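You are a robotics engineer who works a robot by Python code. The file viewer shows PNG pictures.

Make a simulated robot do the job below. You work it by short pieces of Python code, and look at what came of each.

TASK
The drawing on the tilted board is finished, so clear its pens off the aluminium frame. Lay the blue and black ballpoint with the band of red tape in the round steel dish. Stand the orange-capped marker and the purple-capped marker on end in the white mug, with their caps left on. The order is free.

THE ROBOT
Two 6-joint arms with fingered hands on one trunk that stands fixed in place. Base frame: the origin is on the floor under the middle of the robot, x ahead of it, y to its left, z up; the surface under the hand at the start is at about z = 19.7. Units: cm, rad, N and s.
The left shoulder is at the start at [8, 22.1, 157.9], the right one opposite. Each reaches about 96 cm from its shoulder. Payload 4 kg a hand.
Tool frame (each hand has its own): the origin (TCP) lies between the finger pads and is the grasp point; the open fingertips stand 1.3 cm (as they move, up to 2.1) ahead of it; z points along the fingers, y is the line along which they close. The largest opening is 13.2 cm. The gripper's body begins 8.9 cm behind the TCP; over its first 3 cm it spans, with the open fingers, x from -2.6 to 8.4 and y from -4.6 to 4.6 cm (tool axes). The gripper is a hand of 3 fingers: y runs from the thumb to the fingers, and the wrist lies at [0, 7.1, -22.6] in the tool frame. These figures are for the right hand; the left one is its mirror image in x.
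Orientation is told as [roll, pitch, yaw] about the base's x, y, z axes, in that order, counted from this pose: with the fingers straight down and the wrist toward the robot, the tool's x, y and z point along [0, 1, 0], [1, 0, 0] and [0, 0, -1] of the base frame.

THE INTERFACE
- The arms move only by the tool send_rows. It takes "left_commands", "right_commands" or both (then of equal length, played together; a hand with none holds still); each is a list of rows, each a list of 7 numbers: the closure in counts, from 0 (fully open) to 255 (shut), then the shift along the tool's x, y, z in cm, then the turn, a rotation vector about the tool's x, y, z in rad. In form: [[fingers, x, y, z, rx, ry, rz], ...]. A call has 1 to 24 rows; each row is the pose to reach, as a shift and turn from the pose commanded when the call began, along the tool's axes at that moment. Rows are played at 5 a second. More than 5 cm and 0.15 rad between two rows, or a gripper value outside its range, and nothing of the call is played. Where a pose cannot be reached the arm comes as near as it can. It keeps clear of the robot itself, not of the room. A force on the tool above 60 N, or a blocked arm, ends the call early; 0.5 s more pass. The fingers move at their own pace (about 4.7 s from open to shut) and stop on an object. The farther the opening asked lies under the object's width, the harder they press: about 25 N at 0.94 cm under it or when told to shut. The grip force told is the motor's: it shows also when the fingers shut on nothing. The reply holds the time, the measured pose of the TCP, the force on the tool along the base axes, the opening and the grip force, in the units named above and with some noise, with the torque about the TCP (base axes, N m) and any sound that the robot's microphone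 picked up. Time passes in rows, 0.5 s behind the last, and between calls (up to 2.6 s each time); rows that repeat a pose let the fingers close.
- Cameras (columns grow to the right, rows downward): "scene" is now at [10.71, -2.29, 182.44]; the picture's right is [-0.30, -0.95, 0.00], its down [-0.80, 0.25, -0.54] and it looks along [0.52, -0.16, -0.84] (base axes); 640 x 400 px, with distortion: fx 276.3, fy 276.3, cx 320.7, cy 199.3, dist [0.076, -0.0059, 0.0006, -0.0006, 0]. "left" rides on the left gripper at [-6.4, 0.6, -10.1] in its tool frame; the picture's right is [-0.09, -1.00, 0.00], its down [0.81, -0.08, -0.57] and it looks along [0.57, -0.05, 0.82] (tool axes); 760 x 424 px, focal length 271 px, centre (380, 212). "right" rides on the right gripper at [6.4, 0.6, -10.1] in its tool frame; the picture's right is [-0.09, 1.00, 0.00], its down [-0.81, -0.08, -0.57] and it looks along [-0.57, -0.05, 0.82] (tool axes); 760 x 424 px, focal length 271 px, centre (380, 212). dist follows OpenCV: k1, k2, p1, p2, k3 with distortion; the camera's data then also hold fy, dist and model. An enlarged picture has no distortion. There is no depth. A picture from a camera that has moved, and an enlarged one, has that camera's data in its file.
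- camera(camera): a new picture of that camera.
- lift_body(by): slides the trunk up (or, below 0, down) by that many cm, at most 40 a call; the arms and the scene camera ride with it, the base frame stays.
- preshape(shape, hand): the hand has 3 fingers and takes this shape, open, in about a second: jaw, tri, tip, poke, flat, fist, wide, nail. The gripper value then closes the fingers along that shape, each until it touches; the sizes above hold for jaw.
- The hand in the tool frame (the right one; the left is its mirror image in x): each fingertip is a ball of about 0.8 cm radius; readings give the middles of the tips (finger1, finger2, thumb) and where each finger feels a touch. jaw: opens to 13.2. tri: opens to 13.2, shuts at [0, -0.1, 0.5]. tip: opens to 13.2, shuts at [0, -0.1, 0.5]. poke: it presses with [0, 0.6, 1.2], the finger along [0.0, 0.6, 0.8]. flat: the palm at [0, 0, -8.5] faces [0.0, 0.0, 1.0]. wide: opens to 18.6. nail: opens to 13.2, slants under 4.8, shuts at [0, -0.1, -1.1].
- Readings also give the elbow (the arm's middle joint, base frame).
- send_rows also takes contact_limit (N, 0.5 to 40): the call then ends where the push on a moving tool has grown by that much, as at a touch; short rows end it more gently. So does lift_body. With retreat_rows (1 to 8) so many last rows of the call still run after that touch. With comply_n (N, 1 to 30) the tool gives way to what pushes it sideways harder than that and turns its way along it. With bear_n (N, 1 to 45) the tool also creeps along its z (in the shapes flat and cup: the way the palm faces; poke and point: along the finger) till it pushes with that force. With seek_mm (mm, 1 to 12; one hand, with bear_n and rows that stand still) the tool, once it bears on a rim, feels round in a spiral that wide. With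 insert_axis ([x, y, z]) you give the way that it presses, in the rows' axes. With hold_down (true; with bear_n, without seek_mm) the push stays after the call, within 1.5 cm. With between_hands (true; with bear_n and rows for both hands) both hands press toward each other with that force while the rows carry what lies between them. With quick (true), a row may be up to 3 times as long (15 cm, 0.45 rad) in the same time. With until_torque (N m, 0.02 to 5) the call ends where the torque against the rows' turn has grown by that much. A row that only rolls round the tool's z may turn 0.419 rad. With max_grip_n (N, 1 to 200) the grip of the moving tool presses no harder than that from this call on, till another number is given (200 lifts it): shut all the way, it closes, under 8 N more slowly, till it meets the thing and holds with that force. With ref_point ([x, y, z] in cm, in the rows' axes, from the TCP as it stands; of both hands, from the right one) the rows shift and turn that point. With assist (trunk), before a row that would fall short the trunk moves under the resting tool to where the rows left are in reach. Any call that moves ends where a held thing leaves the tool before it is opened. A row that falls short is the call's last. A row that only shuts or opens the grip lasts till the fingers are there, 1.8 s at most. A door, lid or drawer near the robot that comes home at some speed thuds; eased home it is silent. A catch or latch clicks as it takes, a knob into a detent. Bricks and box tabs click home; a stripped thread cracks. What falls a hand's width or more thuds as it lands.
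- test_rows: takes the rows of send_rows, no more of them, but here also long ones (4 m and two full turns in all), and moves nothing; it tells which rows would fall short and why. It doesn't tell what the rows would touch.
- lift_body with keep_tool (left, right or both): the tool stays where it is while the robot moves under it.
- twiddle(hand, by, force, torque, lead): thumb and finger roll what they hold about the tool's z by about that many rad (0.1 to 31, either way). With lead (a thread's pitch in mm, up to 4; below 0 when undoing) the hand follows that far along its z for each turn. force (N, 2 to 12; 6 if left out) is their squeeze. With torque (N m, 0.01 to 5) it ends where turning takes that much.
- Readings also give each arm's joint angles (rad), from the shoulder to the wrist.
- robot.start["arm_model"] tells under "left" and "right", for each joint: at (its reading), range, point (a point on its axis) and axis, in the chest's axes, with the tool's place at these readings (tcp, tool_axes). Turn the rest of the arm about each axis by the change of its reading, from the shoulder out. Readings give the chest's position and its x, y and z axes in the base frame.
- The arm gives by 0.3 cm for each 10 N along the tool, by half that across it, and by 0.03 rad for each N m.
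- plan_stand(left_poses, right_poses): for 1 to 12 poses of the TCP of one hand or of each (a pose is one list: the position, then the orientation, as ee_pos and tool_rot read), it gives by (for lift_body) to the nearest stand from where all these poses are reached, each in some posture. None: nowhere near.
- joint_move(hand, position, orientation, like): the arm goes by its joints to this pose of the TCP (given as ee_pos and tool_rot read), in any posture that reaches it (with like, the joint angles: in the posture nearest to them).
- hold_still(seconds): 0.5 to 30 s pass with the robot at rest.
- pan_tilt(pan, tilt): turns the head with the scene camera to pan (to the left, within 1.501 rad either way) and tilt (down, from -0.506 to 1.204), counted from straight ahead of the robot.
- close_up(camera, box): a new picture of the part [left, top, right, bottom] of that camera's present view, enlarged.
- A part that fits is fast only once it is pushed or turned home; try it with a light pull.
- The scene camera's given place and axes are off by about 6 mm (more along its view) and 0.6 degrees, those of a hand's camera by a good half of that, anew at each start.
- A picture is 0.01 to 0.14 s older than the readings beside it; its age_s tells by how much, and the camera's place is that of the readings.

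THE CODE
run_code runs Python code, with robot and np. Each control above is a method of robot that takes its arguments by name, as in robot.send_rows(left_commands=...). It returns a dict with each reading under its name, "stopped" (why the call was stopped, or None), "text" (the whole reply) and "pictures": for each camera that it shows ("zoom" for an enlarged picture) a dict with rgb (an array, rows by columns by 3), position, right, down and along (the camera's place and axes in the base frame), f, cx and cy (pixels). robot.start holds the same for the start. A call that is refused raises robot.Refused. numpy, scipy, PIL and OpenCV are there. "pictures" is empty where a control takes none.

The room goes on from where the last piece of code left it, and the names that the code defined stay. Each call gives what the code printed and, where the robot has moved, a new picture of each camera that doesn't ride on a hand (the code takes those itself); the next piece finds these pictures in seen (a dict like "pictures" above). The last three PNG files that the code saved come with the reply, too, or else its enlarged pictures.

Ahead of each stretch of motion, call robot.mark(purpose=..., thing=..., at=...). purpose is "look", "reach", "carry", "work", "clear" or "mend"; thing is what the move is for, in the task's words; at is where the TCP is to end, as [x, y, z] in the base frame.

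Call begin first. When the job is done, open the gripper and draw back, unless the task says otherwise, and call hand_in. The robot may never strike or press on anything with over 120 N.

Request:
begin()

```text
The code runs in /workdir/runs/start0.
t: 0.0
left_ee_pos: [67.13, 13.22, 107.08]
left_tool_rot: [0.002, 0.003, -0.002]
left_wrist_force: [-0.2, -0.5, -0.3]
left_torque: [-0.02, -0.04, 0.01]
left_gripper_width: 13.19
left_gripper_force: 0.1
left_shape: jaw
left_fingertips: [[-1.19, 7.44, 0.48], [1.16, 7.36, 0.52], [0.05, -7.46, 0.38]]
left_joint angles: [-0.133, 1.031, 0.0, 0.291, 0.094, -2.016, 0.143]
left_elbow: [41.8, 17.64, 142.07]
right_ee_pos: [61.08, -30.36, 98.12]
right_tool_rot: [0.0, 0.002, -0.002]
right_wrist_force: [-0.8, 0.0, 0.8]
right_torque: [0.01, -0.01, -0.02]
right_gripper_width: 13.19
right_gripper_force: 0.2
right_shape: jaw
right_fingertips: [[1.21, 7.42, 0.43], [-1.23, 7.45, 0.44], [0.02, -7.49, 0.44]]
right_joint angles: [0.134, 0.73, 0.0, 0.607, -0.096, -2.026, -0.147]
right_elbow: [35.55, -26.0, 132.24]
trunk travel left (down, up): [-83.2, 0.8]
chest position: [0.68, -0.08, 157.83]
chest axes: [[1.0, -0.0004, -0.0039], [0.0004, 1.0, 0.0005], [0.0039, -0.0005, 1.0]]
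head pan, tilt: [-0.304, 0.995]
at 0 s; pictures: scene
```

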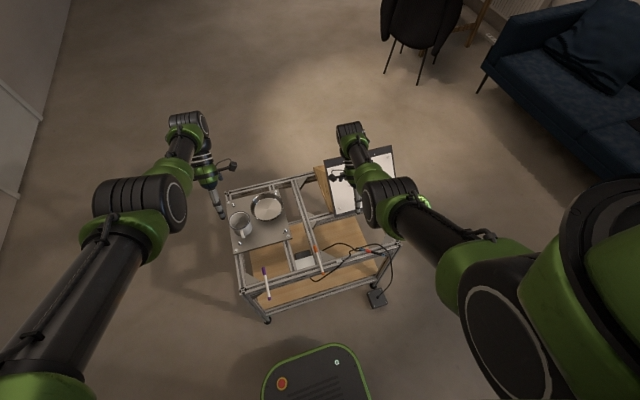

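```python
from PIL import Image
import json
def save(p,name): Image.fromarray(p['rgb']).save(name)
print({k:(v if k!='pictures' else None) for k,v in robot.start.items()})
r=robot.close_up(camera='scene',box=[210,130,420,330]); z0=r['pictures']['zoom']; save(z0,'z0.png'); print({k:v for k,v in z0.items() if k!='rgb'}, z0['rgb'].shape)
L=robot.camera(camera='left')['pictures']['left']; save(L,'L.png')
R=robot.camera(camera='right')['pictures']['right']; save(R,'R.png')
print({k:v for k,v in L.items() if k!='rgb'})
print({k:v for k,v in R.items() if k!='rgb'})
```

```text
{'stopped': None, 'text': 't: 0.0\nleft_ee_pos: [67.13, 13.22, 107.08]\nleft_tool_rot: [0.002, 0.003, -0.002]\nleft_wrist_force: [-0.2, -0.5, -0.3]\nleft_torque: [-0.02, -0.04, 0.01]\nleft_gripper_width: 13.19\nleft_gripper_force: 0.1\nleft_shape: jaw\nleft_fingertips: [[-1.19, 7.44, 0.48], [1.16, 7.36, 0.52], [0.05, -7.46, 0.38]]\nleft_joint angles: [-0.133, 1.031, 0.0, 0.291, 0.094, -2.016, 0.143]\nleft_elbow: [41.8, 17.64, 142.07]\nright_ee_pos: [61.08, -30.36, 98.12]\nright_tool_rot: [0.0, 0.002, -0.002]\nright_wrist_force: [-0.8, 0.0, 0.8]\nright_torque: [0.01, -0.01, -0.02]\nright_gripper_width: 13.19\nright_gripper_force: 0.2\nright_shape: jaw\nright_fingertips: [[1.21, 7.42, 0.43], [-1.23, 7.45, 0.44], [0.02, -7.49, 0.44]]\nright_joint angles: [0.134, 0.73, 0.0, 0.607, -0.096, -2.026, -0.147]\nright_elbow: [35.55, -26.0, 132.24]\ntrunk travel left (down, up): [-83.2, 0.8]\nchest position: [0.68, -0.08, 157.83]\nchest axes: [[1.0, -0.0004, -0.0039], [0.0004, 1.0, 0.0005], [0.0039, -0.0005, 1.0]]\nhead pan, tilt: [-0.304, 0.995]', 't': 0.0, 'left_ee_pos': [67.13, 13.22, 107.08], 'left_tool_rot': [0.002, 0.003, -0.002], 'left_wrist_force': [-0.2, -0.5, -0.3], 'left_torque': [-0.02, -0.04, 0.01], 'left_gripper_width':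 13.19, 'left_gripper_force': 0.1, 'left_shape': 'jaw', 'left_fingertips': [[-1.19, 7.44, 0.48], [1.16, 7.36, 0.52], [0.05, -7.46, 0.38]], 'left_joint angles': [-0.133, 1.031, 0.0, 0.291, 0.094, -2.016, 0.143], 'left_elbow': [41.8, 17.64, 142.07], 'right_ee_pos': [61.08, -30.36, 98.12], 'right_tool_rot': [0.0, 0.002, -0.002], 'right_wrist_force': [-0.8, 0.0, 0.8], 'right_torque': [0.01, -0.01, -0.02], 'right_gripper_width': 13.19, 'right_gripper_force': 0.2, 'right_shape': 'jaw', 'right_fingertips': [[1.21, 7.42, 0.43], [-1.23, 7.45, 0.44], [0.02, -7.49, 0.44]], 'right_joint angles': [0.134, 0.73, 0.0, 0.607, -0.096, -2.026, -0.147], 'right_elbow': [35.55, -26.0, 132.24], 'trunk travel left (down, up)': [-83.2, 0.8], 'chest position': [0.68, -0.08, 157.83], 'chest axes': [[1.0, -0.0004, -0.0039], [0.0004, 1.0, 0.0005], [0.0039, -0.0005, 1.0]], 'head pan, tilt': [-0.304, 0.995], 'pictures': None, 'arm_model': {'left': {'at': [-0.13299, 1.03166, 0.0, 0.29112, 0.0939, -2.01516, 0.14242], 'range': [[-1.8675, 1.8675], [-1.15192, 2.16421], [0.0, 0.0], [0.03491, 2.56563], [-2.86234, 2.86234], [-2.00713, 2.00713], [-3.00197, 3.00197]], 'point': [[7.34, 22.17, 10.39], [7.38, 22.16, 0.03], [16.97, 20.88, -5.7], [41.27, 17.63, -15.82], [50.89, 16.34, -22.15], [73.25, 13.35, -27.77], [68.78, 13.35, -33.15]], 'axis': [[-0.0039, 0.0005, 1.0], [-0.1326, -0.9912, 0.0], [0.0, 0.0, 0.0], [-0.1326, -0.9912, 0.0], [-0.9618, 0.1287, 0.2415], [-0.1096, -0.9898, 0.0909], [0.6398, -0.0003, 0.7685]], 'slides': [False, False, False, False, False, False, False], 'tcp': [66.27, 13.35, -50.35], 'tool_axes': [[0.0006, 1.0, -0.0001], [1.0, -0.0006, 0.0038], [0.0038, -0.0001, -1.0]]}, 'right': {'at': [0.13526, 0.72955, 0.0, 0.60755, -0.09599, -2.02633, -0.14608], 'range': [[-1.8675, 1.8675], [-1.15192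, 2.16421], [0.0, 0.0], [0.03491, 2.56563], [-2.86234, 2.86234], [-2.00713, 2.00713], [-3.00197, 3.00197]], 'point': [[7.34, -22.0, 10.42], [7.38, -22.0, 0.05], [14.84, -23.02, -8.3], [35.04, -25.77, -25.26], [44.75, -27.09, -31.45], [67.19, -30.14, -36.74], [62.72, -30.14, -42.14]], 'axis': [[0.0039, -0.0005, -1.0], [-0.1348, -0.9909, 0.0], [0.0, 0.0, 0.0], [-0.1348, -0.9909, 0.0], [0.9648, -0.1312, -0.2277], [-0.1125, -0.9893, 0.0932], [-0.6378, 0.0, -0.7702]], 'slides': [False, False, False, False, False, False, False], 'tcp': [60.26, -30.14, -59.35], 'tool_axes': [[0.0005, 1.0, -0.0005], [1.0, -0.0005, 0.0065], [0.0065, -0.0005, -1.0]]}}}
{'position': array([ 10.71,  -2.29, 182.44]), 'right': array([-2.993e-01, -9.542e-01,  7.000e-04]), 'down': array([-0.8022,  0.2512, -0.5416]), 'along': array([ 0.5166, -0.1626, -0.8407]), 'f': 555.0, 'cx': 330.9, 'cy': 138.6, 'age_s': 0.025} (397, 640, 3)
{'position': array([ 67.85,   6.83, 117.3 ]), 'right': array([-0.9958, -0.0919,  0.0036]), 'down': array([-0.0732,  0.8149,  0.5751]), 'along': array([-0.0558,  0.5723, -0.8181]), 'f': 271.1, 'cx': 380.0, 'cy': 212.0, 'age_s': 0.031}
{'position': array([ 61.61, -23.84, 108.17]), 'right': array([ 0.9956, -0.0934, -0.001 ]), 'down': array([-0.0758, -0.8144,  0.5753]), 'along': array([-0.0546, -0.5728, -0.8179]), 'f': 271.1, 'cx': 380.0, 'cy': 212.0, 'age_s': 0.046}
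at 0 s; pictures: z0.png, L.png, R.png
```

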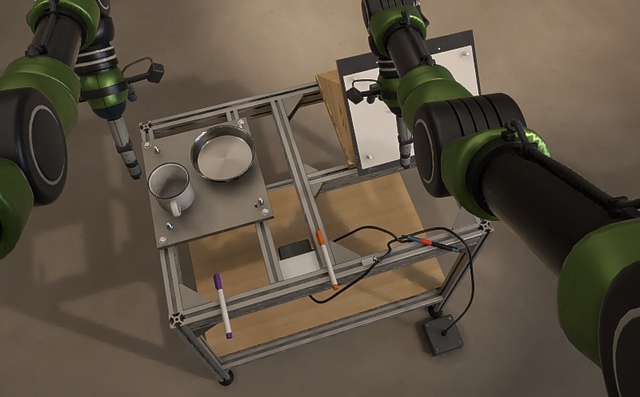

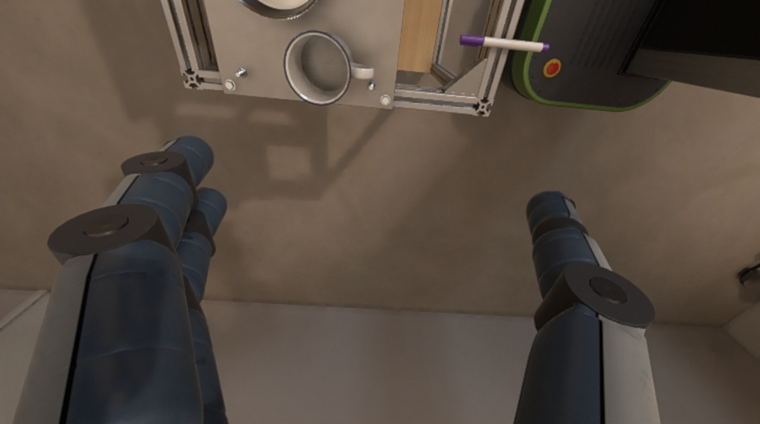

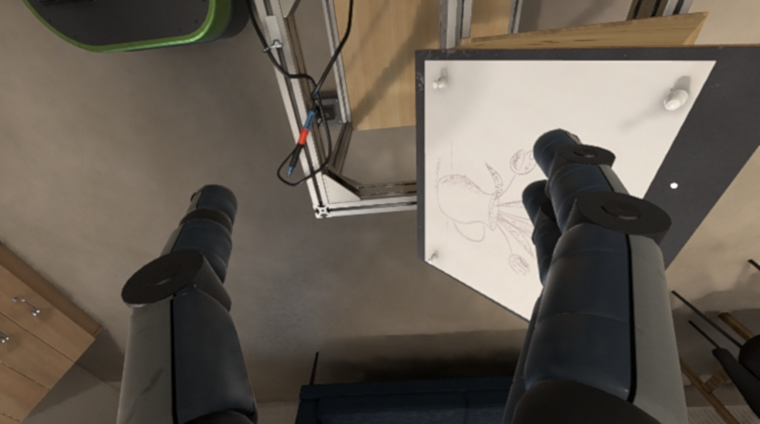

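```python
def zoom(cam,box,name=None):
    p=robot.close_up(camera=cam,box=box)['pictures']['zoom']
    if name: save(p,name)
    return p
zb=zoom('scene',[335,228,405,272],'zb.png')
zo=zoom('scene',[285,235,355,279],'zo.png')
zr=zoom('right',[240,85,400,225],'zr.png')
print(zr['rgb'].shape,zb['rgb'].shape)
```

```text
(424, 760, 3) (397, 640, 3)
at 0 s; pictures: zb.png, zo.png, zr.png
```

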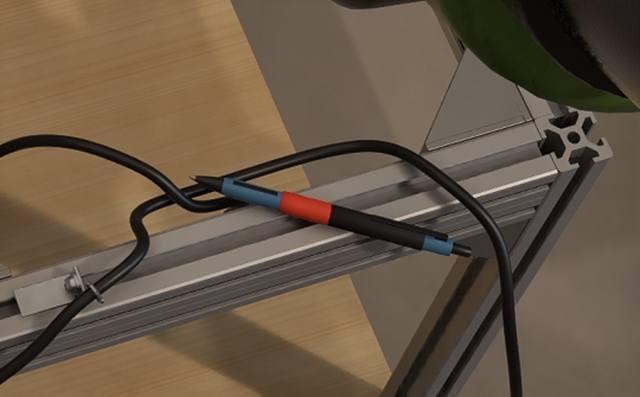

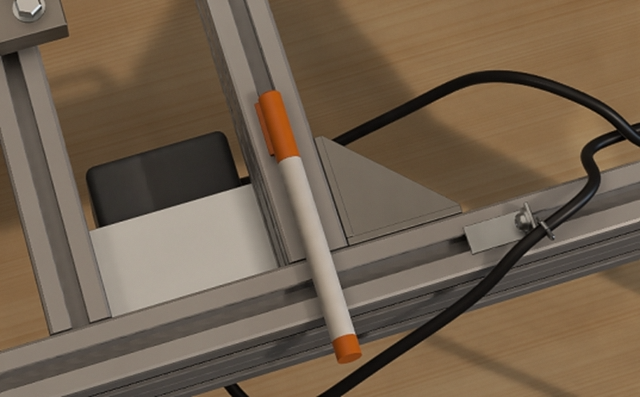

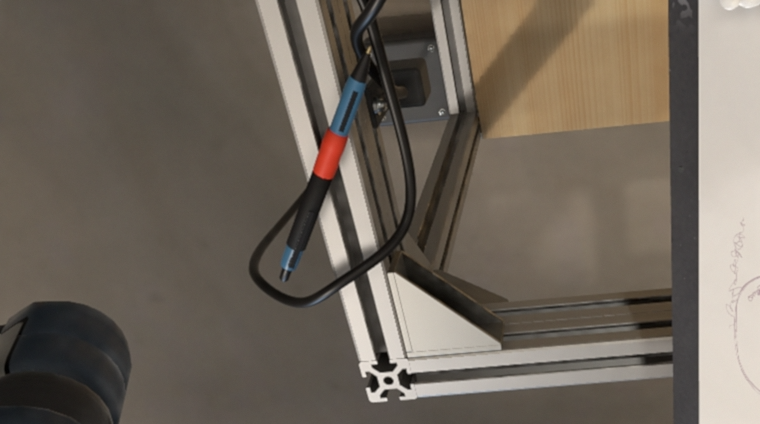

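```python
zp=zoom('scene',[232,260,302,304],'zp.png')
zm=zoom('scene',[215,185,305,245],'zm.png')
zl=zoom('left',[420,0,580,125],'zl.png')
```

```text
at 0 s; pictures: zp.png, zm.png, zl.png
```

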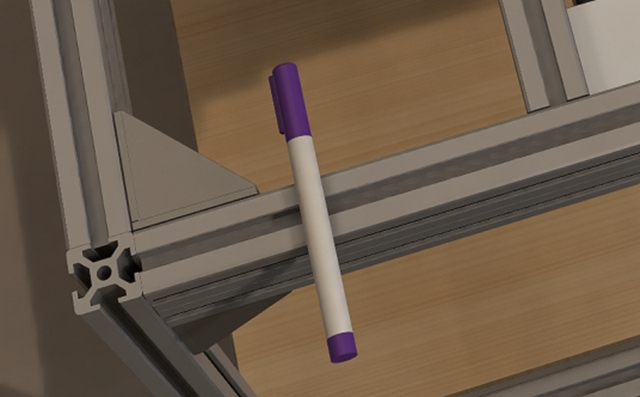

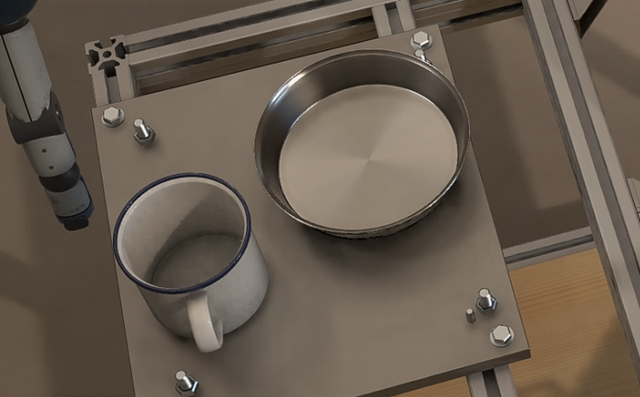

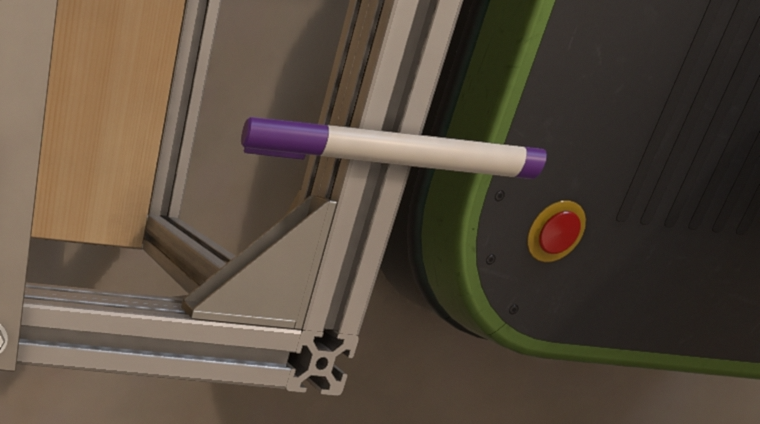

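```python
zlm=zoom('left',[170,0,410,130],'zlm.png')
zrw=zoom('right',[220,0,520,230],'zrw.png')
zw=zoom('scene',[290,135,420,235],'zw.png')
```

```text
at 0 s; pictures: zlm.png, zrw.png, zw.png
```

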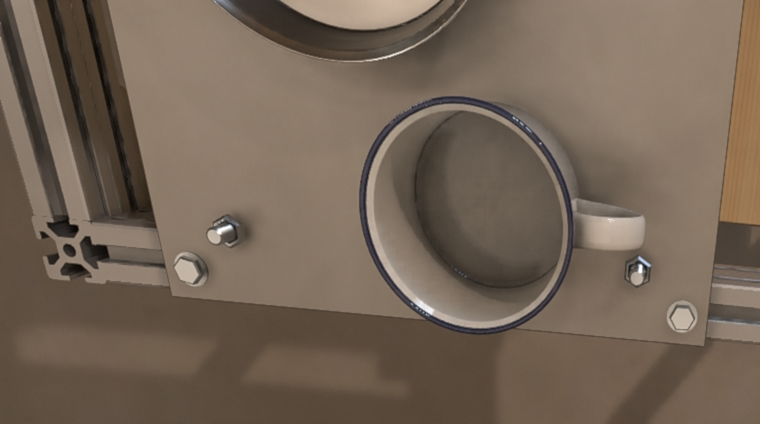

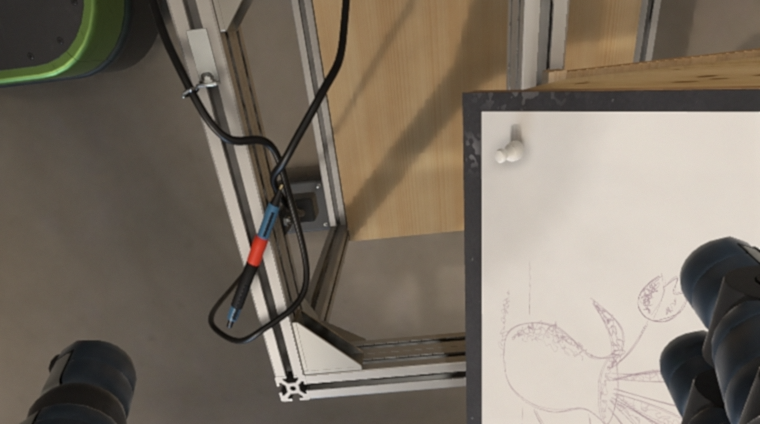

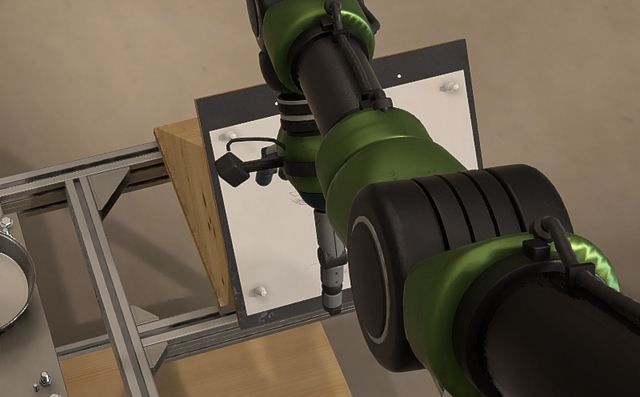

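```python
def ray(p,u,v):
    d=np.array(p['along'])+np.array(p['right'])*(u-p['cx'])/p['f']+np.array(p['down'])*(v-p['cy'])/p.get('fy',p['f'])
    return np.array(p['position'],float), d/np.linalg.norm(d)
def tri(*obs):
    A=np.zeros((3,3));b=np.zeros(3);rs=[]
    for p,u,v in obs:
        o,d=ray(p,u,v);M=np.eye(3)-np.outer(d,d);A+=M;b+=M@o;rs.append((o,M))
    X=np.linalg.solve(A,b)
    return X.round(2),[round(float(np.linalg.norm(M@(X-o))),2) for o,M in rs]
def onz(p,u,v,z):
    o,d=ray(p,u,v);return (o+d*(z-o[2])/d[2]).round(2)
def proj(p,X):
    d=np.array(X,float)-p['position'];zz=d@p['along']
    return np.array([p['cx']+p['f']*(d@p['right'])/zz,p['cy']+p.get('fy',p['f'])*(d@p['down'])/zz])
print('FL corner',tri((zp,104,273),(zl,321,363)))
print('purple cap end',tri((zp,285,66),(zl,246,133)))
print('purple tail end',tri((zp,344,356),(zl,544,163)))
print('purple cap/body',tri((zp,299,139),(zl,326,140)))
print('FR corner',tri((zb,573,137),(zr,388,380)))
print('bp tip',tri((zb,190,178),(zr,370,47)))
print('bp tail',tri((zb,471,253),(zr,283,280)))
print('bp red',tri((zb,306,208),(zr,330,155)))
print('BL corner',tri((zm,107,53),(zlm,69,250)))
print('bolt BL',tri((zm,112,115),(zlm,187,268)))
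print('stud',tri((zm,139,124),(zlm,215,236)))
print('stud2',tri((zm,182,376),(zlm,639,277)))
```

```text
FL corner (array([48.7 , 17.87, 68.12]), [0.53, 0.53])
purple cap end (array([55.38,  8.32, 69.1 ]), [0.46, 0.46])
purple tail end (array([41.77,  8.28, 69.25]), [0.53, 0.53])
purple cap/body (array([51.78,  8.31, 69.18]), [0.51, 0.51])
FR corner (array([ 48.66, -50.44,  68.11]), [0.15, 0.15])
bp tip (array([ 52.04, -31.64,  68.59]), [0.3, 0.3])
bp tail (array([ 44.54, -43.06,  68.47]), [0.24, 0.24])
bp red (array([ 48.93, -36.4 ,  68.67]), [0.29, 0.29])
BL corner (array([97.85, 17.83, 68.37]), [0.53, 0.53])
bolt BL (array([91.32, 17.91, 69.64]), [0.56, 0.56])
stud (array([88.57, 15.83, 71.74]), [0.51, 0.51])
stud2 (array([68.2 , 15.77, 71.86]), [0.5, 0.5])
at 0 s; pictures: none, as the robot has not moved
```

```python
from scipy.optimize import least_squares
import cv2
def fitcirc(P):
    P=np.array(P)[:,:2]
    s=least_squares(lambda q:np.linalg.norm(P-q[:2],axis=1)-q[2],[*P.mean(0),4]);return s.x.round(2),np.abs(s.fun).max().round(2)
mug_s=[(113,240),(125,206),(150,184),(190,173),(225,182),(248,210),(248,245),(225,275),(180,293),(140,286),(120,266)]
mug_l=[(360,200),(372,145),(410,108),(460,97),(510,112),(550,155),(573,220),(562,280),(525,321),(475,334),(420,315),(378,265)]
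for z in [76,77,78,79,80]:
    print(z,fitcirc([onz(zm,*q,z) for q in mug_s]),fitcirc([onz(zlm,*q,z) for q in mug_l]))
mb_l=[(415,195),(425,145),(455,114),(430,245),(470,280),(510,287),(545,274)]
for z in [69,69.5,70]:
    print('bottom',z,fitcirc([onz(zlm,*q,z) for q in mb_l]))
d_s=[(254,150),(270,102),(310,66),(370,50),(425,62),(462,98),(470,140),(450,190),(410,222),(355,235),(300,222),(265,190)]
d_l=[(214,1),(260,35),(310,55),(360,62),(410,49),(445,27),(466,2)]
for z in [71,72,73,74]:
    print('dish',z,fitcirc([onz(zm,*q,z) for q in d_s]),fitcirc([onz(zlm,*q,z) for q in d_l]))
db=[(279,165),(295,122),(330,94),(375,84),(420,95),(450,124),(457,155),(290,202)]
print('dish bottom',fitcirc([onz(zm,*q,69.4) for q in db]))
print('plate',tri((zm,92,108),(zlm,171,296)))
print('orange',onz(zo,269,94,68.8),onz(zo,290,159,68.8),onz(zo,348,355,68.8))
print('purple',onz(zp,285,66,68.8),onz(zp,299,139,68.8),onz(zp,344,356,68.8))
print('dia',np.linalg.norm(onz(zl,440,137,68.8)-onz(zl,436,169,68.8)),np.linalg.norm(onz(zp,309,255,68.8)-onz(zp,336,250,68.8)))
print('bp dia',np.linalg.norm(onz(zr,304,195,68.7)-onz(zr,323,201,68.7)),np.linalg.norm(onz(zb,353,209,68.7)-onz(zb,347,231,68.7)))
print(zp['f'],zl['f'],zr['f'])
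```

```text
76 (array([76.39, 14.05,  4.5 ]), np.float64(0.08)) (array([75.65, 13.03,  4.53]), np.float64(0.06))
77 (array([75.78, 13.9 ,  4.46]), np.float64(0.07)) (array([75.46, 12.88,  4.42]), np.float64(0.06))
78 (array([75.16, 13.74,  4.42]), np.float64(0.07)) (array([75.28, 12.73,  4.31]), np.float64(0.06))
79 (array([74.54, 13.59,  4.38]), np.float64(0.07)) (array([75.09, 12.58,  4.2 ]), np.float64(0.05))
80 (array([73.93, 13.44,  4.34]), np.float64(0.07)) (array([74.9 , 12.43,  4.09]), np.float64(0.05))
bottom 69 (array([75.59, 13.03,  3.95]), np.float64(0.06))
bottom 69.5 (array([75.51, 12.97,  3.91]), np.float64(0.06))
bottom 70 (array([75.43, 12.9 ,  3.87]), np.float64(0.05))
dish 71 (array([83.13,  1.43,  7.69]), np.float64(0.08)) (array([ 8.215e+01, -3.000e-02,  7.920e+00]), np.float64(0.04))
dish 72 (array([82.48,  1.4 ,  7.62]), np.float64(0.08)) (array([81.85,  0.1 ,  7.76]), np.float64(0.04))
dish 73 (array([81.83,  1.37,  7.55]), np.float64(0.09)) (array([81.53,  0.24,  7.6 ]), np.float64(0.04))
dish 74 (array([81.18,  1.33,  7.49]), np.float64(0.08)) (array([81.23,  0.38,  7.43]), np.float64(0.04))
dish bottom (array([82.56,  1.44,  6.34]), np.float64(0.07))
plate (array([92.86, 19.45, 68.9 ]), [0.48, 0.48])
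orange [ 58.34 -14.41  68.8 ] [ 54.84 -14.4   68.8 ] [ 44.96 -14.17  68.8 ]
purple [55.45  8.81 68.8 ] [51.88  8.86 68.8 ] [41.85  8.86 68.8 ]
dia 1.2442668524074718 1.1982069938036597
bp dia 0.9575489543621226 1.1920151005754878
2519.5 919.4 820.9
at 0 s; pictures: none, as the robot has not moved
```

```python
from scipy.spatial.transform import Rotation as Rot, Slerp
np.set_printoptions(suppress=True,precision=3,linewidth=160)
AM=robot.start['arm_model']
R0=np.array([[0,1,0],[1,0,0],[0,0,-1.]]).T
def rpy2R(r): return Rot.from_euler('xyz',r).as_matrix()@R0
def R2rpy(R): return Rot.from_matrix(R@R0.T).as_euler('xyz')
state=dict(robot.start)
def chest(dz=0):
    return np.array(state['chest position'])+[0,0,dz], np.array(state['chest axes']).T
def fk(h,q,dz=0,full=False):
    m=AM[h];R=np.eye(3);t=np.zeros(3);pts=[]
    for i in range(7):
        a=np.array(m['axis'][i]);p=np.array(m['point'][i])
        pts.append(R@p+t)
        if np.linalg.norm(a)<.5: continue
        Ri=Rot.from_rotvec(a/np.linalg.norm(a)*(q[i]-m['at'][i])).as_matrix()
        t=t+R@(p-Ri@p);R=R@Ri
    c,C=chest(dz)
    P=c+C@(R@np.array(m['tcp'])+t);RR=C@R@np.array(m['tool_axes']).T
    if full: return P,RR,[c+C@p for p in pts]
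    return P,RR
idx=[0,1,3,4,5,6]
def ik(h,P,R,q0,dz=0):
    rg=np.array(AM[h]['range'])[idx]
    def f(x):
        q=np.zeros(7);q[idx]=x;p,r=fk(h,q,dz)
        return np.r_[p-P,30*Rot.from_matrix(r@R.T).as_rotvec()]
    x0=np.clip(np.array(q0)[idx],rg[:,0]+1e-4,rg[:,1]-1e-4)
    s=least_squares(f,x0,bounds=(rg[:,0],rg[:,1]),max_nfev=60)
    q=np.zeros(7);q[idx]=s.x;return q,np.linalg.norm(s.fun)
def ikall(h,P,R,dz=0,n=12):
    rg=np.array(AM[h]['range']);rng=np.random.default_rng(0);out=[];best=99
    for k in range(n):
        q,e=ik(h,np.array(P,float),R,rng.uniform(rg[:,0],rg[:,1]) if k else state[h+'_joint angles'],dz);best=min(best,e)
        if e<.05 and not any(np.abs(q-o).max()<.02 for o in out): out.append(q)
    return out if out else round(best,2)
for h in ['left','right']:
    p,r=fk(h,state[h+'_joint angles']);print(p,R2rpy(r))
def Ry(a): return Rot.from_euler('y',a,degrees=True).as_matrix()
def Rz(a): return Rot.from_euler('z',a,degrees=True).as_matrix()
def Rx(a): return Rot.from_euler('x',a,degrees=True).as_matrix()
for dz in [0,-20,-35]:
  for yaw in [90,-90]:
    print('dz',dz,'yaw',yaw)
    print(' L purple',ikall('left',[50.5,8.3,69.3],Rz(yaw)@R0,dz))
    print(' L orange',ikall('left',[53.5,-14.6,69.3],Rz(yaw)@R0,dz))
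    print(' R orange',ikall('right',[53.5,-14.6,69.3],Rz(yaw)@R0,dz))
    print(' L mug',ikall('left',[76,13,80],Ry(-70)@Rz(yaw)@R0,dz))
    print(' R mug',ikall('right',[76,13,80],Rz(35)@Ry(-70)@Rz(yaw)@R0,dz))
```

```text
[ 66.703  13.279 107.192] [ 0.001  0.002 -0.001]
[ 60.722 -30.142  98.238] [ 0.001 -0.003  0.001]
dz 0 yaw 90
 L purple 6.14
 L orange 12.49
 R orange 8.33
 L mug 11.17
 R mug 15.71
dz 0 yaw -90
 L purple 8.05
 L orange 16.57
 R orange 7.31
 L mug 12.26
 R mug 16.79
dz -20 yaw 90
 L purple [array([-0.156,  0.165,  0.   ,  1.232,  0.711, -1.338,  1.578]), array([-0.156,  0.166,  0.   ,  1.231, -2.431,  1.338, -1.564])]
 L orange [array([-0.577,  0.608,  0.   ,  0.544,  0.768, -0.887,  1.727]), array([-0.577,  0.608,  0.   ,  0.542, -2.373,  0.886, -1.415])]
 R orange [array([-0.31 ,  0.318,  0.   ,  1.022, -0.659, -1.586, -1.186]), array([-0.311,  0.318,  0.   ,  1.022,  2.483,  1.586,  1.955])]
 L mug [array([-0.042,  0.35 ,  0.   ,  0.841,  1.626, -0.659, -0.051])]
 R mug 1.96
dz -20 yaw -90
 L purple [array([-0.456,  0.302,  0.   ,  1.044, -0.619, -1.677, -1.075]), array([-0.456,  0.302,  0.   ,  1.043,  2.523,  1.676,  2.066])]
 L orange 4.87
 R orange [array([-0.009,  0.242,  0.   ,  1.13 ,  0.709, -1.413,  1.449]), array([-0.009,  0.242,  0.   ,  1.13 , -2.433,  1.413, -1.693])]
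 L mug [array([-0.332,  0.471,  0.   ,  0.645, -1.537, -1.003,  0.146]), array([-0.332,  0.472,  0.   ,  0.643,  1.604,  1.003, -2.995])]
 R mug 3.63
dz -35 yaw 90
 L purple [array([-0.156,  0.14 ,  0.   ,  1.705,  0.693, -1.682,  1.866]), array([-0.156,  0.14 ,  0.   ,  1.704, -2.449,  1.682, -1.276])]
 L orange [array([-0.577,  0.453,  0.   ,  1.259,  0.588, -1.329,  2.117]), array([-0.577,  0.453,  0.   ,  1.258, -2.554,  1.329, -1.024])]
 R orange [array([-0.31 ,  0.268,  0.   ,  1.535, -0.718, -1.947, -1.485]), array([-0.311,  0.268,  0.   ,  1.535,  2.423,  1.947,  1.656])]
 L mug [array([-0.042,  0.233,  0.   ,  1.461,  1.048, -0.783,  0.702]), array([-0.042,  0.234,  0.   ,  1.461, -2.094,  0.783, -2.44 ])]
 R mug [array([-0.553,  0.472,  0.   ,  1.108, -1.149, -0.718, -0.562]), array([-0.554,  0.472,  0.   ,  1.108,  1.993,  0.718,  2.579])]
dz -35 yaw -90
 L purple 0.99
 L orange [array([-0.766,  0.798,  0.   ,  0.663, -0.519, -1.938, -0.874]), array([-0.766,  0.799,  0.   ,  0.661,  2.623,  1.937,  2.268])]
 R orange [array([-0.009,  0.206,  0.   ,  1.619,  0.713, -1.759,  1.743]), array([-0.009,  0.206,  0.   ,  1.62 , -2.428,  1.759, -1.398])]
 L mug [array([-0.332,  0.31 ,  0.   ,  1.355, -1.223, -1.111, -0.475]), array([-0.332,  0.31 ,  0.   ,  1.354,  1.918,  1.111,  2.667])]
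 R mug [array([-0.304,  0.565,  0.   ,  0.955,  1.293, -1.042,  0.328]), array([-0.304,  0.565,  0.   ,  0.955, -1.849,  1.042, -2.813])]
at 0 s; pictures: none, as the robot has not moved
```

```python
def adj(p,d):
    q=dict(p);Rr=Rot.from_rotvec(d[3:]).as_matrix()
    q['position']=np.array(p['position'])+d[:3]
    for k in ['right','down','along']: q[k]=Rr@np.array(p[k])
    return q
cors=[(('s',zp,104,273),('l',zl,321,363)),(('s',zb,573,137),('r',zr,388,380)),(('s',zm,107,53),('l',zlm,69,250)),
(('s',zb,190,178),('r',zr,370,47)),(('s',zb,306,208),('r',zr,330,155)),(('s',zm,112,115),('l',zlm,187,268)),(('s',zm,139,124),('l',zlm,215,236)),(('s',zm,182,376),('l',zlm,639,277)),(('s',zm,92,108),('l',zlm,171,296)),(('s',zp,299,139),('l',zl,326,140))]
def res(x):
    D={'s':x[:6],'l':x[6:12],'r':x[12:18]};X=x[18:].reshape(-1,3);o=[]
    for k,(a,b) in {'s':(.5,.007),'l':(.25,.004),'r':(.25,.004)}.items(): o+=list(D[k][:3]/a)+list(D[k][3:]/b)
    for c,Xi in zip(cors,X):
        for k,p,u,v in c: o+=list((proj(adj(p,D[k]),Xi)-[u,v])/1.5)
    o+=[(X[0,2]-X[1,2])/.03,(X[0,2]-X[2,2])/.03]
    return np.array(o)
x0=np.r_[np.zeros(18),np.array([tri(c[0][1:],c[1][1:])[0] for c in cors]).ravel()]
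s=least_squares(res,x0);D={'s':s.x[:6],'l':s.x[6:12],'r':s.x[12:18]};print(D,s.cost);print(s.x[18:].reshape(-1,3))
Zb,Zo,Zp,Zm,Zw=[adj(p,D['s']) for p in (zb,zo,zp,zm,zw)];Zr,Zrw,RR_=[adj(p,D['r']) for p in (zr,zrw,R)];Zl,Zlm=[adj(p,D['l']) for p in (zl,zlm)]
cs=np.array([(135,225),(150,205),(190,190),(240,177),(280,163),(320,152),(365,146),(400,151),(435,173),(470,202),(495,235),(505,280),(512,350)],float)
csd=np.concatenate([np.linspace(a,b,30) for a,b in zip(cs[:-1],cs[1:])])
for q in [(380,62),(392,105),(404,150),(410,195),(400,240),(365,268),(325,293),(295,302),(262,285),(255,265),(270,235)]:
    c=[tri((Zr,*q),(Zb,*w)) for w in csd];i=np.argmin([k[1][0] for k in c]);print(q,csd[i].round(),c[i])
print('bp',tri((Zb,190,178),(Zr,370,47)),tri((Zb,471,253),(Zr,283,280)))
print('board', tri((Zw,195,99),(RR_,760,43)),tri((Zw,240,328),(Zrw,463,92)),tri((Zw,209,131),(RR_,716,61)))
print('orange',onz(Zo,269,94,68.8),onz(Zo,290,159,68.8),onz(Zo,348,355,68.8))
print('purple',tri((Zp,285,66),(Zl,246,133)),tri((Zp,299,139),(Zl,326,140)),tri((Zp,344,356),(Zl,544,163)))
for z in [77,77.5,78]:
    print(z,fitcirc([onz(Zm,*q,z) for q in mug_s]),fitcirc([onz(Zlm,*q,z) for q in mug_l]))
for z in [72,72.5,73,73.5]:
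    print('dish',z,fitcirc([onz(Zm,*q,z) for q in d_s]),fitcirc([onz(Zlm,*q,z) for q in d_l]))
zoom('right',[285,90,345,150],'a.png');zoom('scene',[350,243,385,265],'b.png');zoom('scene',[300,240,335,275],'c.png')
```

```text
{'s': array([-0.082, -0.323, -0.163, -0.004,  0.002, -0.   ]), 'l': array([ 0.008,  0.138, -0.068,  0.001,  0.   , -0.002]), 'r': array([ 0.013, -0.057,  0.109, -0.002,  0.   ,  0.   ])} 1.761340310563993
[[ 48.556  17.678  67.564]
 [ 48.468 -51.25   67.563]
 [ 98.129  17.64   67.564]
 [ 51.877 -32.186  68.166]
 [ 48.739 -37.     68.208]
 [ 91.611  17.739  68.726]
 [ 89.058  15.73   70.453]
 [ 68.211  15.589  71.124]
 [ 92.796  19.183  68.599]
 [ 51.63    8.07   68.444]]
(380, 62) [207. 186.] (array([ 51.82, -33.25,  66.59]), [0.01, 0.01])
(392, 105) [247. 175.] (array([ 51.89, -35.43,  66.27]), [0.01, 0.01])
(404, 150) [290. 160.] (array([ 52.  , -37.79,  66.16]), [0.0, 0.0])
(410, 195) [337. 150.] (array([ 51.82, -40.27,  66.17]), [0.01, 0.01])
(400, 240) [389. 149.] (array([ 50.87, -42.58,  66.7 ]), [0.0, 0.0])
(365, 268) [424. 166.] (array([ 49.03, -43.35,  68.21]), [0.0, 0.0])
(325, 293) [465. 198.] (array([ 46.7 , -44.33,  68.85]), [0.0, 0.0])
(295, 302) [466. 199.] (array([ 45.9 , -43.51,  71.17]), [0.0, 0.0])
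(262, 285) [401. 152.] (array([ 47.09, -39.58,  76.78]), [0.0, 0.0])
(255, 265) [375. 147.] (array([ 47.41, -38.28,  77.48]), [0.01, 0.01])
(270, 235) [348. 148.] (array([ 48.05, -37.4 ,  76.57]), [0.01, 0.01])
bp (array([ 51.87, -32.18,  68.16]), [0.01, 0.01]) (array([ 44.3 , -43.73,  68.04]), [0.01, 0.01])
board (array([ 90.08, -28.62,  84.67]), [0.82, 0.82]) (array([ 64.99, -26.66,  75.59]), [0.05, 0.05]) (array([ 81.59, -27.92,  89.76]), [0.18, 0.18])
orange [ 57.98 -15.16  68.8 ] [ 54.49 -15.15  68.8 ] [ 44.63 -14.92  68.8 ]
purple (array([55.26,  8.09, 68.29]), [0.03, 0.03]) (array([51.63,  8.07, 68.44]), [0.02, 0.02]) (array([41.55,  8.05, 68.64]), [0.03, 0.03])
77 (array([75.31, 13.11,  4.44]), np.float64(0.07)) (array([75.47, 13.06,  4.42]), np.float64(0.06))
77.5 (array([75.  , 13.03,  4.42]), np.float64(0.07)) (array([75.38, 12.98,  4.36]), np.float64(0.06))
78 (array([74.69, 12.96,  4.4 ]), np.float64(0.07)) (array([75.28, 12.91,  4.31]), np.float64(0.06))
dish 72 (array([82.01,  0.62,  7.6 ]), np.float64(0.08)) (array([81.82,  0.31,  7.74]), np.float64(0.04))
dish 72.5 (array([81.69,  0.61,  7.56]), np.float64(0.08)) (array([81.67,  0.36,  7.67]), np.float64(0.04))
dish 73 (array([81.36,  0.6 ,  7.53]), np.float64(0.08)) (array([81.51,  0.45,  7.57]), np.float64(0.04))
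dish 73.5 (array([81.04,  0.58,  7.5 ]), np.float64(0.08)) (array([81.35,  0.52,  7.48]), np.float64(0.04))
at 0 s; pictures: a.png, b.png, c.png
```

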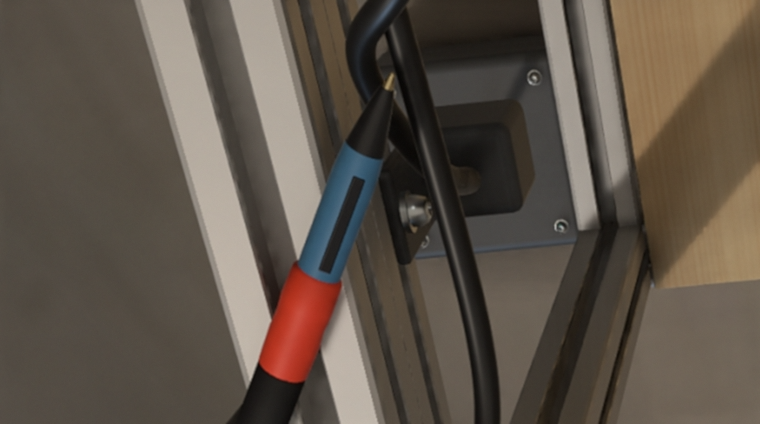

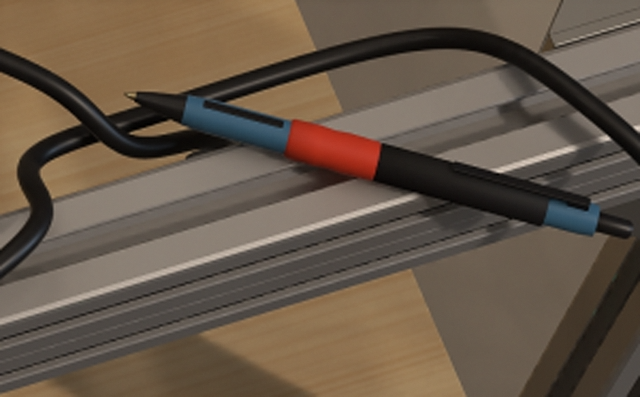

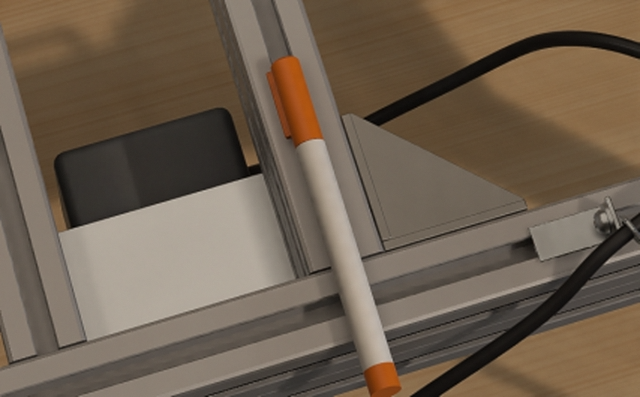

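```python
def ikq(h,P,R,dz,seeds):
    best=None
    for s_ in seeds:
        q,e=ik(h,np.array(P,float),R,s_,dz)
        if e<.05: return q
        best=e if best is None else min(best,e)
    return round(best,1)
sd=[[0,.5,0,1,0,-1.5,0],[-.3,.6,0,.8,.8,-.9,1.5],[-.3,.6,0,.8,-.8,-.9,-1.5]]
for dz in [-30,-35,-40,-45,-50]:
    print('dz',dz)
    print(' grasp -33',ikq('right',[48.1,-38,69],Rz(-33)@R0,dz,sd),' 147',ikq('right',[48.1,-38,69],Rz(147)@R0,dz,sd))
    print(' L',ikq('left',[50.5,8,69],Rz(90)@R0,dz,sd),ikq('left',[50.5,8,80],Rz(90)@R0,dz,sd))
    for yaw in [17,-33,-90,-120,-150,147]:
        for tilt,lean in [(0,0),(15,8),(25,8),(35,8)]:
            a=np.radians(yaw-17)
            Rr=Rz(yaw)@Rx(-lean*np.sign(np.sin(a)))@Ry(-tilt*np.sign(np.cos(a)))@R0
            q=ikq('right',[81.5,.5,71.3],Rr,dz,sd)
            if not np.isscalar(q): print('  ',yaw,tilt,lean,q,Rr[:,2])
```

```text
dz -30
 grasp -33 7.7  147 [ 0.339 -0.053  0.     1.774 -0.175 -1.043 -2.87 ]
 L [-0.163  0.129  0.     1.564  0.687 -1.56   1.775] [-0.163  0.178  0.     1.827  0.709 -1.8    1.976]
   -150 35 8 [-0.261  0.77   0.     0.361  2.233 -0.278  0.686] [ 0.554  0.188 -0.811]
dz -35
 grasp -33 10.1  147 [ 0.339 -0.038  0.     1.904 -0.163 -1.186 -2.898]
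 L [-0.163  0.14   0.     1.696  0.691 -1.671  1.866] [-0.163  0.229  0.     1.915  0.736 -1.905  2.072]
   -150 15 8 [-0.297  0.869  0.     0.503  0.263 -0.422  2.657] [ 0.291  0.013 -0.957]
   -150 25 8 [-0.279  0.712  0.     0.723  0.504 -0.343  2.433] [ 0.429  0.102 -0.897]
   -150 35 8 [-0.261  0.623  0.     0.793  1.108 -0.244  1.842] [ 0.554  0.188 -0.811]
dz -40
 grasp -33 12.1  147 [ 0.339 -0.004  0.     2.017 -0.156 -1.332 -2.922]
 L [-0.163  0.17   0.     1.807  0.705 -1.779  1.957] [-0.163  0.297  0.     1.985  0.774 -2.005  2.173]
   -120 15 8 [-0.199  0.935  0.     0.525  0.846 -0.849  1.843] [ 0.246  0.157 -0.957]
   -120 25 8 [-0.157  0.841  0.     0.634  1.079 -0.859  1.677] [ 0.321  0.303 -0.897]
   -120 35 8 [-0.118  0.798  0.     0.624  1.356 -0.879  1.447] [ 0.386  0.44  -0.811]
   -150 15 8 [-0.297  0.804  0.     0.776  0.183 -0.625  2.749] [ 0.291  0.013 -0.957]
   -150 25 8 [-0.279  0.677  0.     0.935  0.343 -0.504  2.608] [ 0.429  0.102 -0.897]
   -150 35 8 [-0.261  0.586  0.     1.004  0.667 -0.357  2.302] [ 0.554  0.188 -0.811]
   147 25 8 [-0.462  0.971  0.     0.377 -1.196 -0.939 -1.454] [ 0.423 -0.124 -0.897]
dz -45
 grasp -33 14.6  147 [ 0.339  0.051  0.     2.113 -0.152 -1.48  -2.945]
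 L [-0.163  0.217  0.     1.899  0.73  -1.884  2.052] 2.6
   -120 15 8 [-0.199  0.894  0.     0.751  0.743 -0.979  2.01 ] [ 0.246  0.157 -0.957]
   -120 25 8 [-0.157  0.809  0.     0.84   0.962 -0.95   1.866] [ 0.321  0.303 -0.897]
   -120 35 8 [-0.118  0.755  0.     0.853  1.216 -0.931  1.673] [ 0.386  0.44  -0.811]
   -150 15 8 [-0.297  0.798  0.     0.932  0.153 -0.773  2.788] [ 0.291  0.013 -0.957]
   -150 25 8 [-0.279  0.677  0.     1.079  0.275 -0.642  2.69 ] [ 0.429  0.102 -0.897]
   -150 35 8 [-0.261  0.583  0.     1.155  0.486 -0.481  2.5  ] [ 0.554  0.188 -0.811]
   147 15 8 [-0.417  0.955  0.     0.633 -0.84  -1.042 -1.842] [ 0.29  -0.028 -0.957]
   147 25 8 [-0.462  0.883  0.     0.7   -1.056 -1.04  -1.707] [ 0.423 -0.124 -0.897]
   147 35 8 [-0.503  0.848  0.     0.679 -1.297 -1.048 -1.527] [ 0.543 -0.217 -0.811]
dz -50
 grasp -33 17.4  147 [ 0.339  0.126  0.     2.19  -0.152 -1.632 -2.969]
 L [-0.163  0.282  0.     1.972  0.766 -1.986  2.152] 5.1
   17 35 8 [-0.299  1.112  0.     0.546  0.    -1.745  0.002] [ 0.549  0.168 -0.819]
   -33 35 8 [-0.348  1.133  0.     0.497  0.154 -1.571  0.922] [ 0.543 -0.217 -0.811]
   -120 15 8 [-0.199  0.901  0.     0.882  0.689 -1.084  2.116] [ 0.246  0.157 -0.957]
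   -120 25 8 [-0.157  0.817  0.     0.971  0.89  -1.034  1.999] [ 0.321  0.303 -0.897]
   -120 35 8 [-0.118  0.754  0.     0.998  1.122 -0.988  1.837] [ 0.386  0.44  -0.811]
   -150 0 0 [-0.276  1.134  0.     0.501  0.193 -0.961  2.839] [ 0.  0. -1.]
   -150 15 8 [-0.297  0.819  0.     1.038  0.136 -0.9    2.812] [ 0.291  0.013 -0.957]
   -150 25 8 [-0.279  0.7    0.     1.185  0.236 -0.766  2.74 ] [ 0.429  0.102 -0.897]
   -150 35 8 [-0.261  0.602  0.     1.268  0.392 -0.602  2.609] [ 0.554  0.188 -0.811]
   147 15 8 [-0.417  0.95   0.     0.788 -0.783 -1.146 -1.965] [ 0.29  -0.028 -0.957]
   147 25 8 [-0.462  0.877  0.     0.856 -0.987 -1.119 -1.853] [ 0.423 -0.124 -0.897]
   147 35 8 [-0.503  0.829  0.     0.86  -1.213 -1.099 -1.702] [ 0.543 -0.217 -0.811]
at 0 s; pictures: none, as the robot has not moved
```

```python
def upd(r):
    for k,v in r.items():
        if k not in('pictures',): state[k]=v
    return r
def pose(h): return np.array(state[h+'_ee_pos'],float), rpy2R(state[h+'_tool_rot'])
def show(r,h):
    print('t',r['t'],'stopped',r['stopped'])
    for k in ['ee_pos','tool_rot','wrist_force','gripper_width','gripper_force','fingertips','joint angles']: print(' ',h,k,r.get(h+'_'+k))
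    ex=[l for l in r['text'].split('\n') if not l.startswith(('t:','left_','right_','chest','head','trunk')) or 'touch' in l]
    if ex: print(' ',ex)
def cnt(w): return int(round(255*(1-w/13.2)))
def ease(n,a=.25):
    t=np.arange(1,n+1)/n;v=1/(1-a)
    return np.where(t<a,v*t*t/(2*a),np.where(t>1-a,1-v*(1-t)**2/(2*a),v*(t-a/2)))
def torows(h,poses,g,frm=None):
    p0,r0=frm or pose(h);g=np.broadcast_to(g,len(poses))
    return [[int(gi),*map(float,r0.T@(p-p0)),*map(float,Rot.from_matrix(r0.T@r).as_rotvec())] for gi,(p,r) in zip(g,poses)]
def bez(C,s):
    C=[np.array(c,float) for c in C]
    while len(C)>1: C=[a+(b-a)*s for a,b in zip(C[:-1],C[1:])]
    return C[0]
def rint(ra,rb,s): return Rot.from_rotvec(Rot.from_matrix(rb@ra.T).as_rotvec()*s).as_matrix()@ra
def path(frm,P,Rg,n,via=(),a=.25,rs=lambda s:s):
    p0,r0=frm
    return [(bez([p0,*via,P],s),rint(r0,Rg,rs(s))) for s in ease(n,a)]
def chk(h,poses,q=None,dz=0,verbose=False):
    q=np.array(state[h+'_joint angles']) if q is None else q;es=[];Q=[]
    for p,r in poses:
        q,e=ik(h,p,r,q,dz);es.append(e);Q.append(q)
        if verbose: print(p,q,round(e,2))
    Q=np.array(Q);print('maxerr',round(max(es),2),'min',Q.min(0),'max',Q.max(0),'maxstep',np.abs(np.diff(Q,axis=0)).max().round(2));return q
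bp_tip=np.array([51.87,-32.18,68.1]);bp_tail=np.array([44.3,-43.73,68.1]);bpc=(bp_tip+bp_tail)/2
yawb=np.degrees(np.arctan2(*(bp_tip-bp_tail)[1::-1]))+90;print(yawb,bpc)
PR=path(pose('right'),[bpc[0],bpc[1],78],Rz(yawb)@R0,24,via=[[50,-37,92]],a=.2)
PL=path(pose('left'),[50.4,8.07,79],Rz(90)@R0,24,via=[[54,9,92]],a=.2)
qr=chk('right',PR);ql=chk('left',PL)
print(robot.test_rows(left_commands=torows('left',PL,cnt(2.4)),right_commands=torows('right',PR,cnt(2.2)))['text'])
for dz in [-36,-38]:
    q=chk('right',path(PR[-1],[*bpc[:2],67.3],PR[-1][1],4),qr,dz)
    q=chk('right',path((np.r_[bpc[:2],70],PR[-1][1]),[81.6,.5,70.5],Rz(0)@Ry(-15)@Rz(180)@R0,20,via=[[49,-35,84],[78,3,86]]),q,dz);print(q)
    q=chk('left',path(PL[-1],[50.4,8,67.3],PL[-1][1],4),ql,dz)
    q=chk('left',path((np.array([50.4,8,70]),PL[-1][1]),[75.5,13,88],Ry(-80)@Rz(90)@R0,20,via=[[52,8,85]]),q,dz);print(q)
    q=chk('left',path((np.array([75.5,13,88]),Ry(-80)@Rz(90)@R0),[76,13,79],Ry(-70)@Rz(90)@R0,6),q,dz);print(q)
    q=chk('left',path((np.array([70,13,84]),Ry(-70)@Rz(90)@R0),[53.5,-15,67.3],Rz(90)@R0,20),q,dz);print(q)
```

```text
146.7587153025491 [ 48.085 -37.955  68.1  ]
maxerr 0.04 min [ 0.129  0.105  0.     0.541 -0.726 -2.007 -2.561] max [ 0.337  0.762  0.     1.142 -0.105 -0.387 -0.158] maxstep 0.14
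maxerr 0.44 min [-0.162  0.357  0.     0.212  0.097 -2.007  0.147] max [-0.134  1.067  0.     0.829  0.839 -1.021  1.254] maxstep 0.12
left hand would fall short: row 3, 4, 5, 6, 7 (row 3: joint 5 at its end (1 is at the shoulder); short by 1.2 cm and 0.035 rad; another posture of the arm reaches the last pose; with assist the robot looks for a place from which the rows are in reach)
left fingertips at the last pose, as now bent (base frame): [[51.1, 15.5, 78.7], [48.7, 15.5, 78.7], [50.0, 0.6, 78.8]]
right fingertips at the last pose, as now bent (base frame): [[41.0, -34.7, 77.6], [42.3, -32.7, 77.6], [54.1, -41.9, 77.7]]
maxerr 0.0 min [ 0.337 -0.042  0.     1.888 -0.169 -1.428 -2.932] max [ 0.337  0.028  0.     2.081 -0.157 -1.167 -2.888] maxstep 0.11
maxerr 0.01 min [-0.365 -0.027  0.     0.211 -0.786 -1.422 -2.925] max [ 0.336  1.02   0.     2.068 -0.151 -0.415 -2.19 ] maxstep 0.19
[-0.356  1.02   0.     0.211 -0.786 -0.415 -2.19 ]
maxerr 0.0 min [-0.164  0.135  0.     1.682  0.69  -1.866  1.854] max [-0.162  0.204  0.     1.887  0.725 -1.656  2.034] maxstep 0.08
maxerr 0.0 min [-0.179  0.014  0.     1.651  0.598 -1.713  0.686] max [-0.044  0.206  0.     2.114  1.051 -0.777  1.901] maxstep 0.13
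[-0.044  0.206  0.     1.651  1.051 -0.777  0.686]
maxerr 0.0 min [-0.044  0.206  0.     1.461  1.047 -0.783  0.688] max [-0.042  0.233  0.     1.639  1.05  -0.778  0.702] maxstep 0.04
[-0.042  0.233  0.     1.461  1.048 -0.783  0.702]
maxerr 0.0 min [-0.583  0.084  0.     1.22   0.482 -1.304  0.93 ] max [-0.053  0.459  0.     1.834  0.892 -0.887  2.104] maxstep 0.11
[-0.583  0.459  0.     1.22   0.591 -1.298  2.104]
maxerr 0.0 min [ 0.337 -0.032  0.     1.936 -0.165 -1.488 -2.941] max [ 0.337  0.053  0.     2.117 -0.156 -1.225 -2.898] maxstep 0.11
maxerr 0.0 min [-0.365 -0.012  0.     0.516 -0.567 -1.477 -2.934] max [ 0.336  0.9    0.     2.103 -0.149 -0.56  -2.437] maxstep 0.18
[-0.356  0.9    0.     0.516 -0.567 -0.56  -2.437]
maxerr 0.0 min [-0.164  0.143  0.     1.73   0.694 -1.907  1.89 ] max [-0.162  0.227  0.     1.92   0.737 -1.7    2.073] maxstep 0.08
maxerr 0.0 min [-0.179  0.04   0.     1.696  0.594 -1.756  0.753] max [-0.044  0.216  0.     2.149  1.004 -0.806  1.938] maxstep 0.13
[-0.044  0.216  0.     1.696  1.004 -0.806  0.753]
maxerr 0.0 min [-0.044  0.217  0.     1.516  1.    -0.813  0.755] max [-0.042  0.236  0.     1.684  1.003 -0.807  0.77 ] maxstep 0.04
[-0.042  0.236  0.     1.516  1.    -0.813  0.77 ]
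maxerr 0.0 min [-0.583  0.097  0.     1.275  0.474 -1.351  0.986] max [-0.053  0.461  0.     1.876  0.857 -0.924  2.136] maxstep 0.11
[-0.583  0.461  0.     1.275  0.583 -1.346  2.136]
at 0 s; pictures: scene
```

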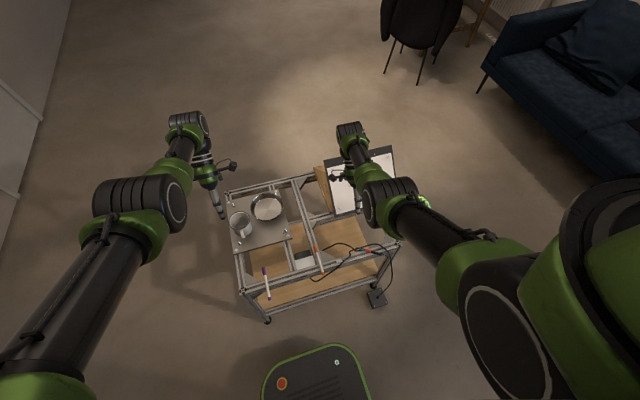

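```python
def mk():
    return (path(pose('left'),[50.4,8.07,79],Rz(90)@R0,24,via=[[61,11,92]],a=.2),
            path(pose('right'),[bpc[0],bpc[1],78],Rz(yawb)@R0,24,via=[[52,-36,90]],a=.2))
PL,PR=mk()
t=robot.test_rows(left_commands=torows('left',PL,cnt(2.4)),right_commands=torows('right',PR,cnt(2.2)))['text'];print(t)
if 'fall short' not in t:
    robot.mark(purpose='reach',thing='blue and black ballpoint with the band of red tape (right hand); purple-capped marker (left hand)',at=[48.1,-38.0,68.2])
    r=upd(robot.preshape(shape='nail',hand='right'));show(r,'right')
    r=upd(robot.preshape(shape='nail',hand='left'));show(r,'left')
    PL,PR=mk()
    r=upd(robot.send_rows(left_commands=torows('left',PL,cnt(3.0)),right_commands=torows('right',PR,cnt(3.0))));print(r['text'],r['pictures'].keys())
```

```text
every row is in reach
left fingertips at the last pose, as now bent (base frame): [[51.1, 15.5, 78.7], [48.7, 15.5, 78.7], [50.0, 0.6, 78.8]]
right fingertips at the last pose, as now bent (base frame): [[41.0, -34.7, 77.6], [42.3, -32.7, 77.6], [54.1, -41.9, 77.7]]
t 0.9 stopped None
  right ee_pos [61.13, -30.34, 98.15]
  right tool_rot [0.002, 0.004, -0.001]
  right wrist_force [0.1, 0.4, 0.2]
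  right gripper_width 13.19
  right gripper_force 0.0
  right fingertips [[1.21, 7.42, 0.43], [-1.23, 7.45, 0.44], [0.02, -7.49, 0.44]]
  right joint angles [0.136, 0.733, 0.0, 0.6, -0.096, -2.025, -0.147]
t 1.8 stopped None
  left ee_pos [67.04, 13.37, 106.96]
  left tool_rot [0.002, 0.004, -0.001]
  left wrist_force [-0.5, -0.3, 0.6]
  left gripper_width 13.19
  left gripper_force 0.0
  left fingertips [[-1.19, 7.44, 0.48], [1.16, 7.36, 0.52], [0.05, -7.46, 0.38]]
  left joint angles [-0.133, 1.042, 0.0, 0.271, 0.093, -2.005, 0.141]
t: 8.0
left_ee_pos: [50.04, 7.96, 79.29]
left_tool_rot: [0.004, -0.001, 1.569]
left_wrist_force: [-0.3, 0.3, 0.5]
left_torque: [-0.03, -0.01, 0.04]
left_gripper_width: 2.95
left_gripper_force: 0.1
left_shape: nail
left_fingertips: [[-1.21, 2.29, -1.15], [1.21, 2.33, -1.14], [0.05, -2.44, -1.17]]
left_joint angles: [-0.168, 0.335, 0.0, 0.661, 0.824, -1.04, 1.286]
left_elbow: [23.77, 19.52, 123.76]
right_ee_pos: [47.79, -37.77, 78.0]
right_tool_rot: [-0.002, 0.005, 2.56]
right_wrist_force: [-0.7, 1.0, -0.1]
right_torque: [0.01, 0.03, -0.01]
right_gripper_width: 2.99
right_gripper_force: 0.0
right_shape: nail
right_fingertips: [[1.19, 2.34, -0.93], [-1.2, 2.31, -0.93], [-0.02, -2.39, -1.22]]
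right_joint angles: [0.337, 0.108, 0.0, 0.939, -0.429, -0.387, -2.553]
right_elbow: [15.39, -24.82, 121.09]
left joints allow a turn about the tool's z of: [0.349, -1.047]
right joints allow a turn about the tool's z of: [1.396, 0.0]
trunk travel left (down, up): [-83.2, 0.8]
chest position: [0.32, -0.07, 157.87]
chest axes: [[1.0, 0.0, -0.0021], [0.0, 1.0, 0.0005], [0.0021, -0.0005, 1.0]]
head pan, tilt: [-0.304, 0.995] dict_keys([])
at 8 s; pictures: scene
```

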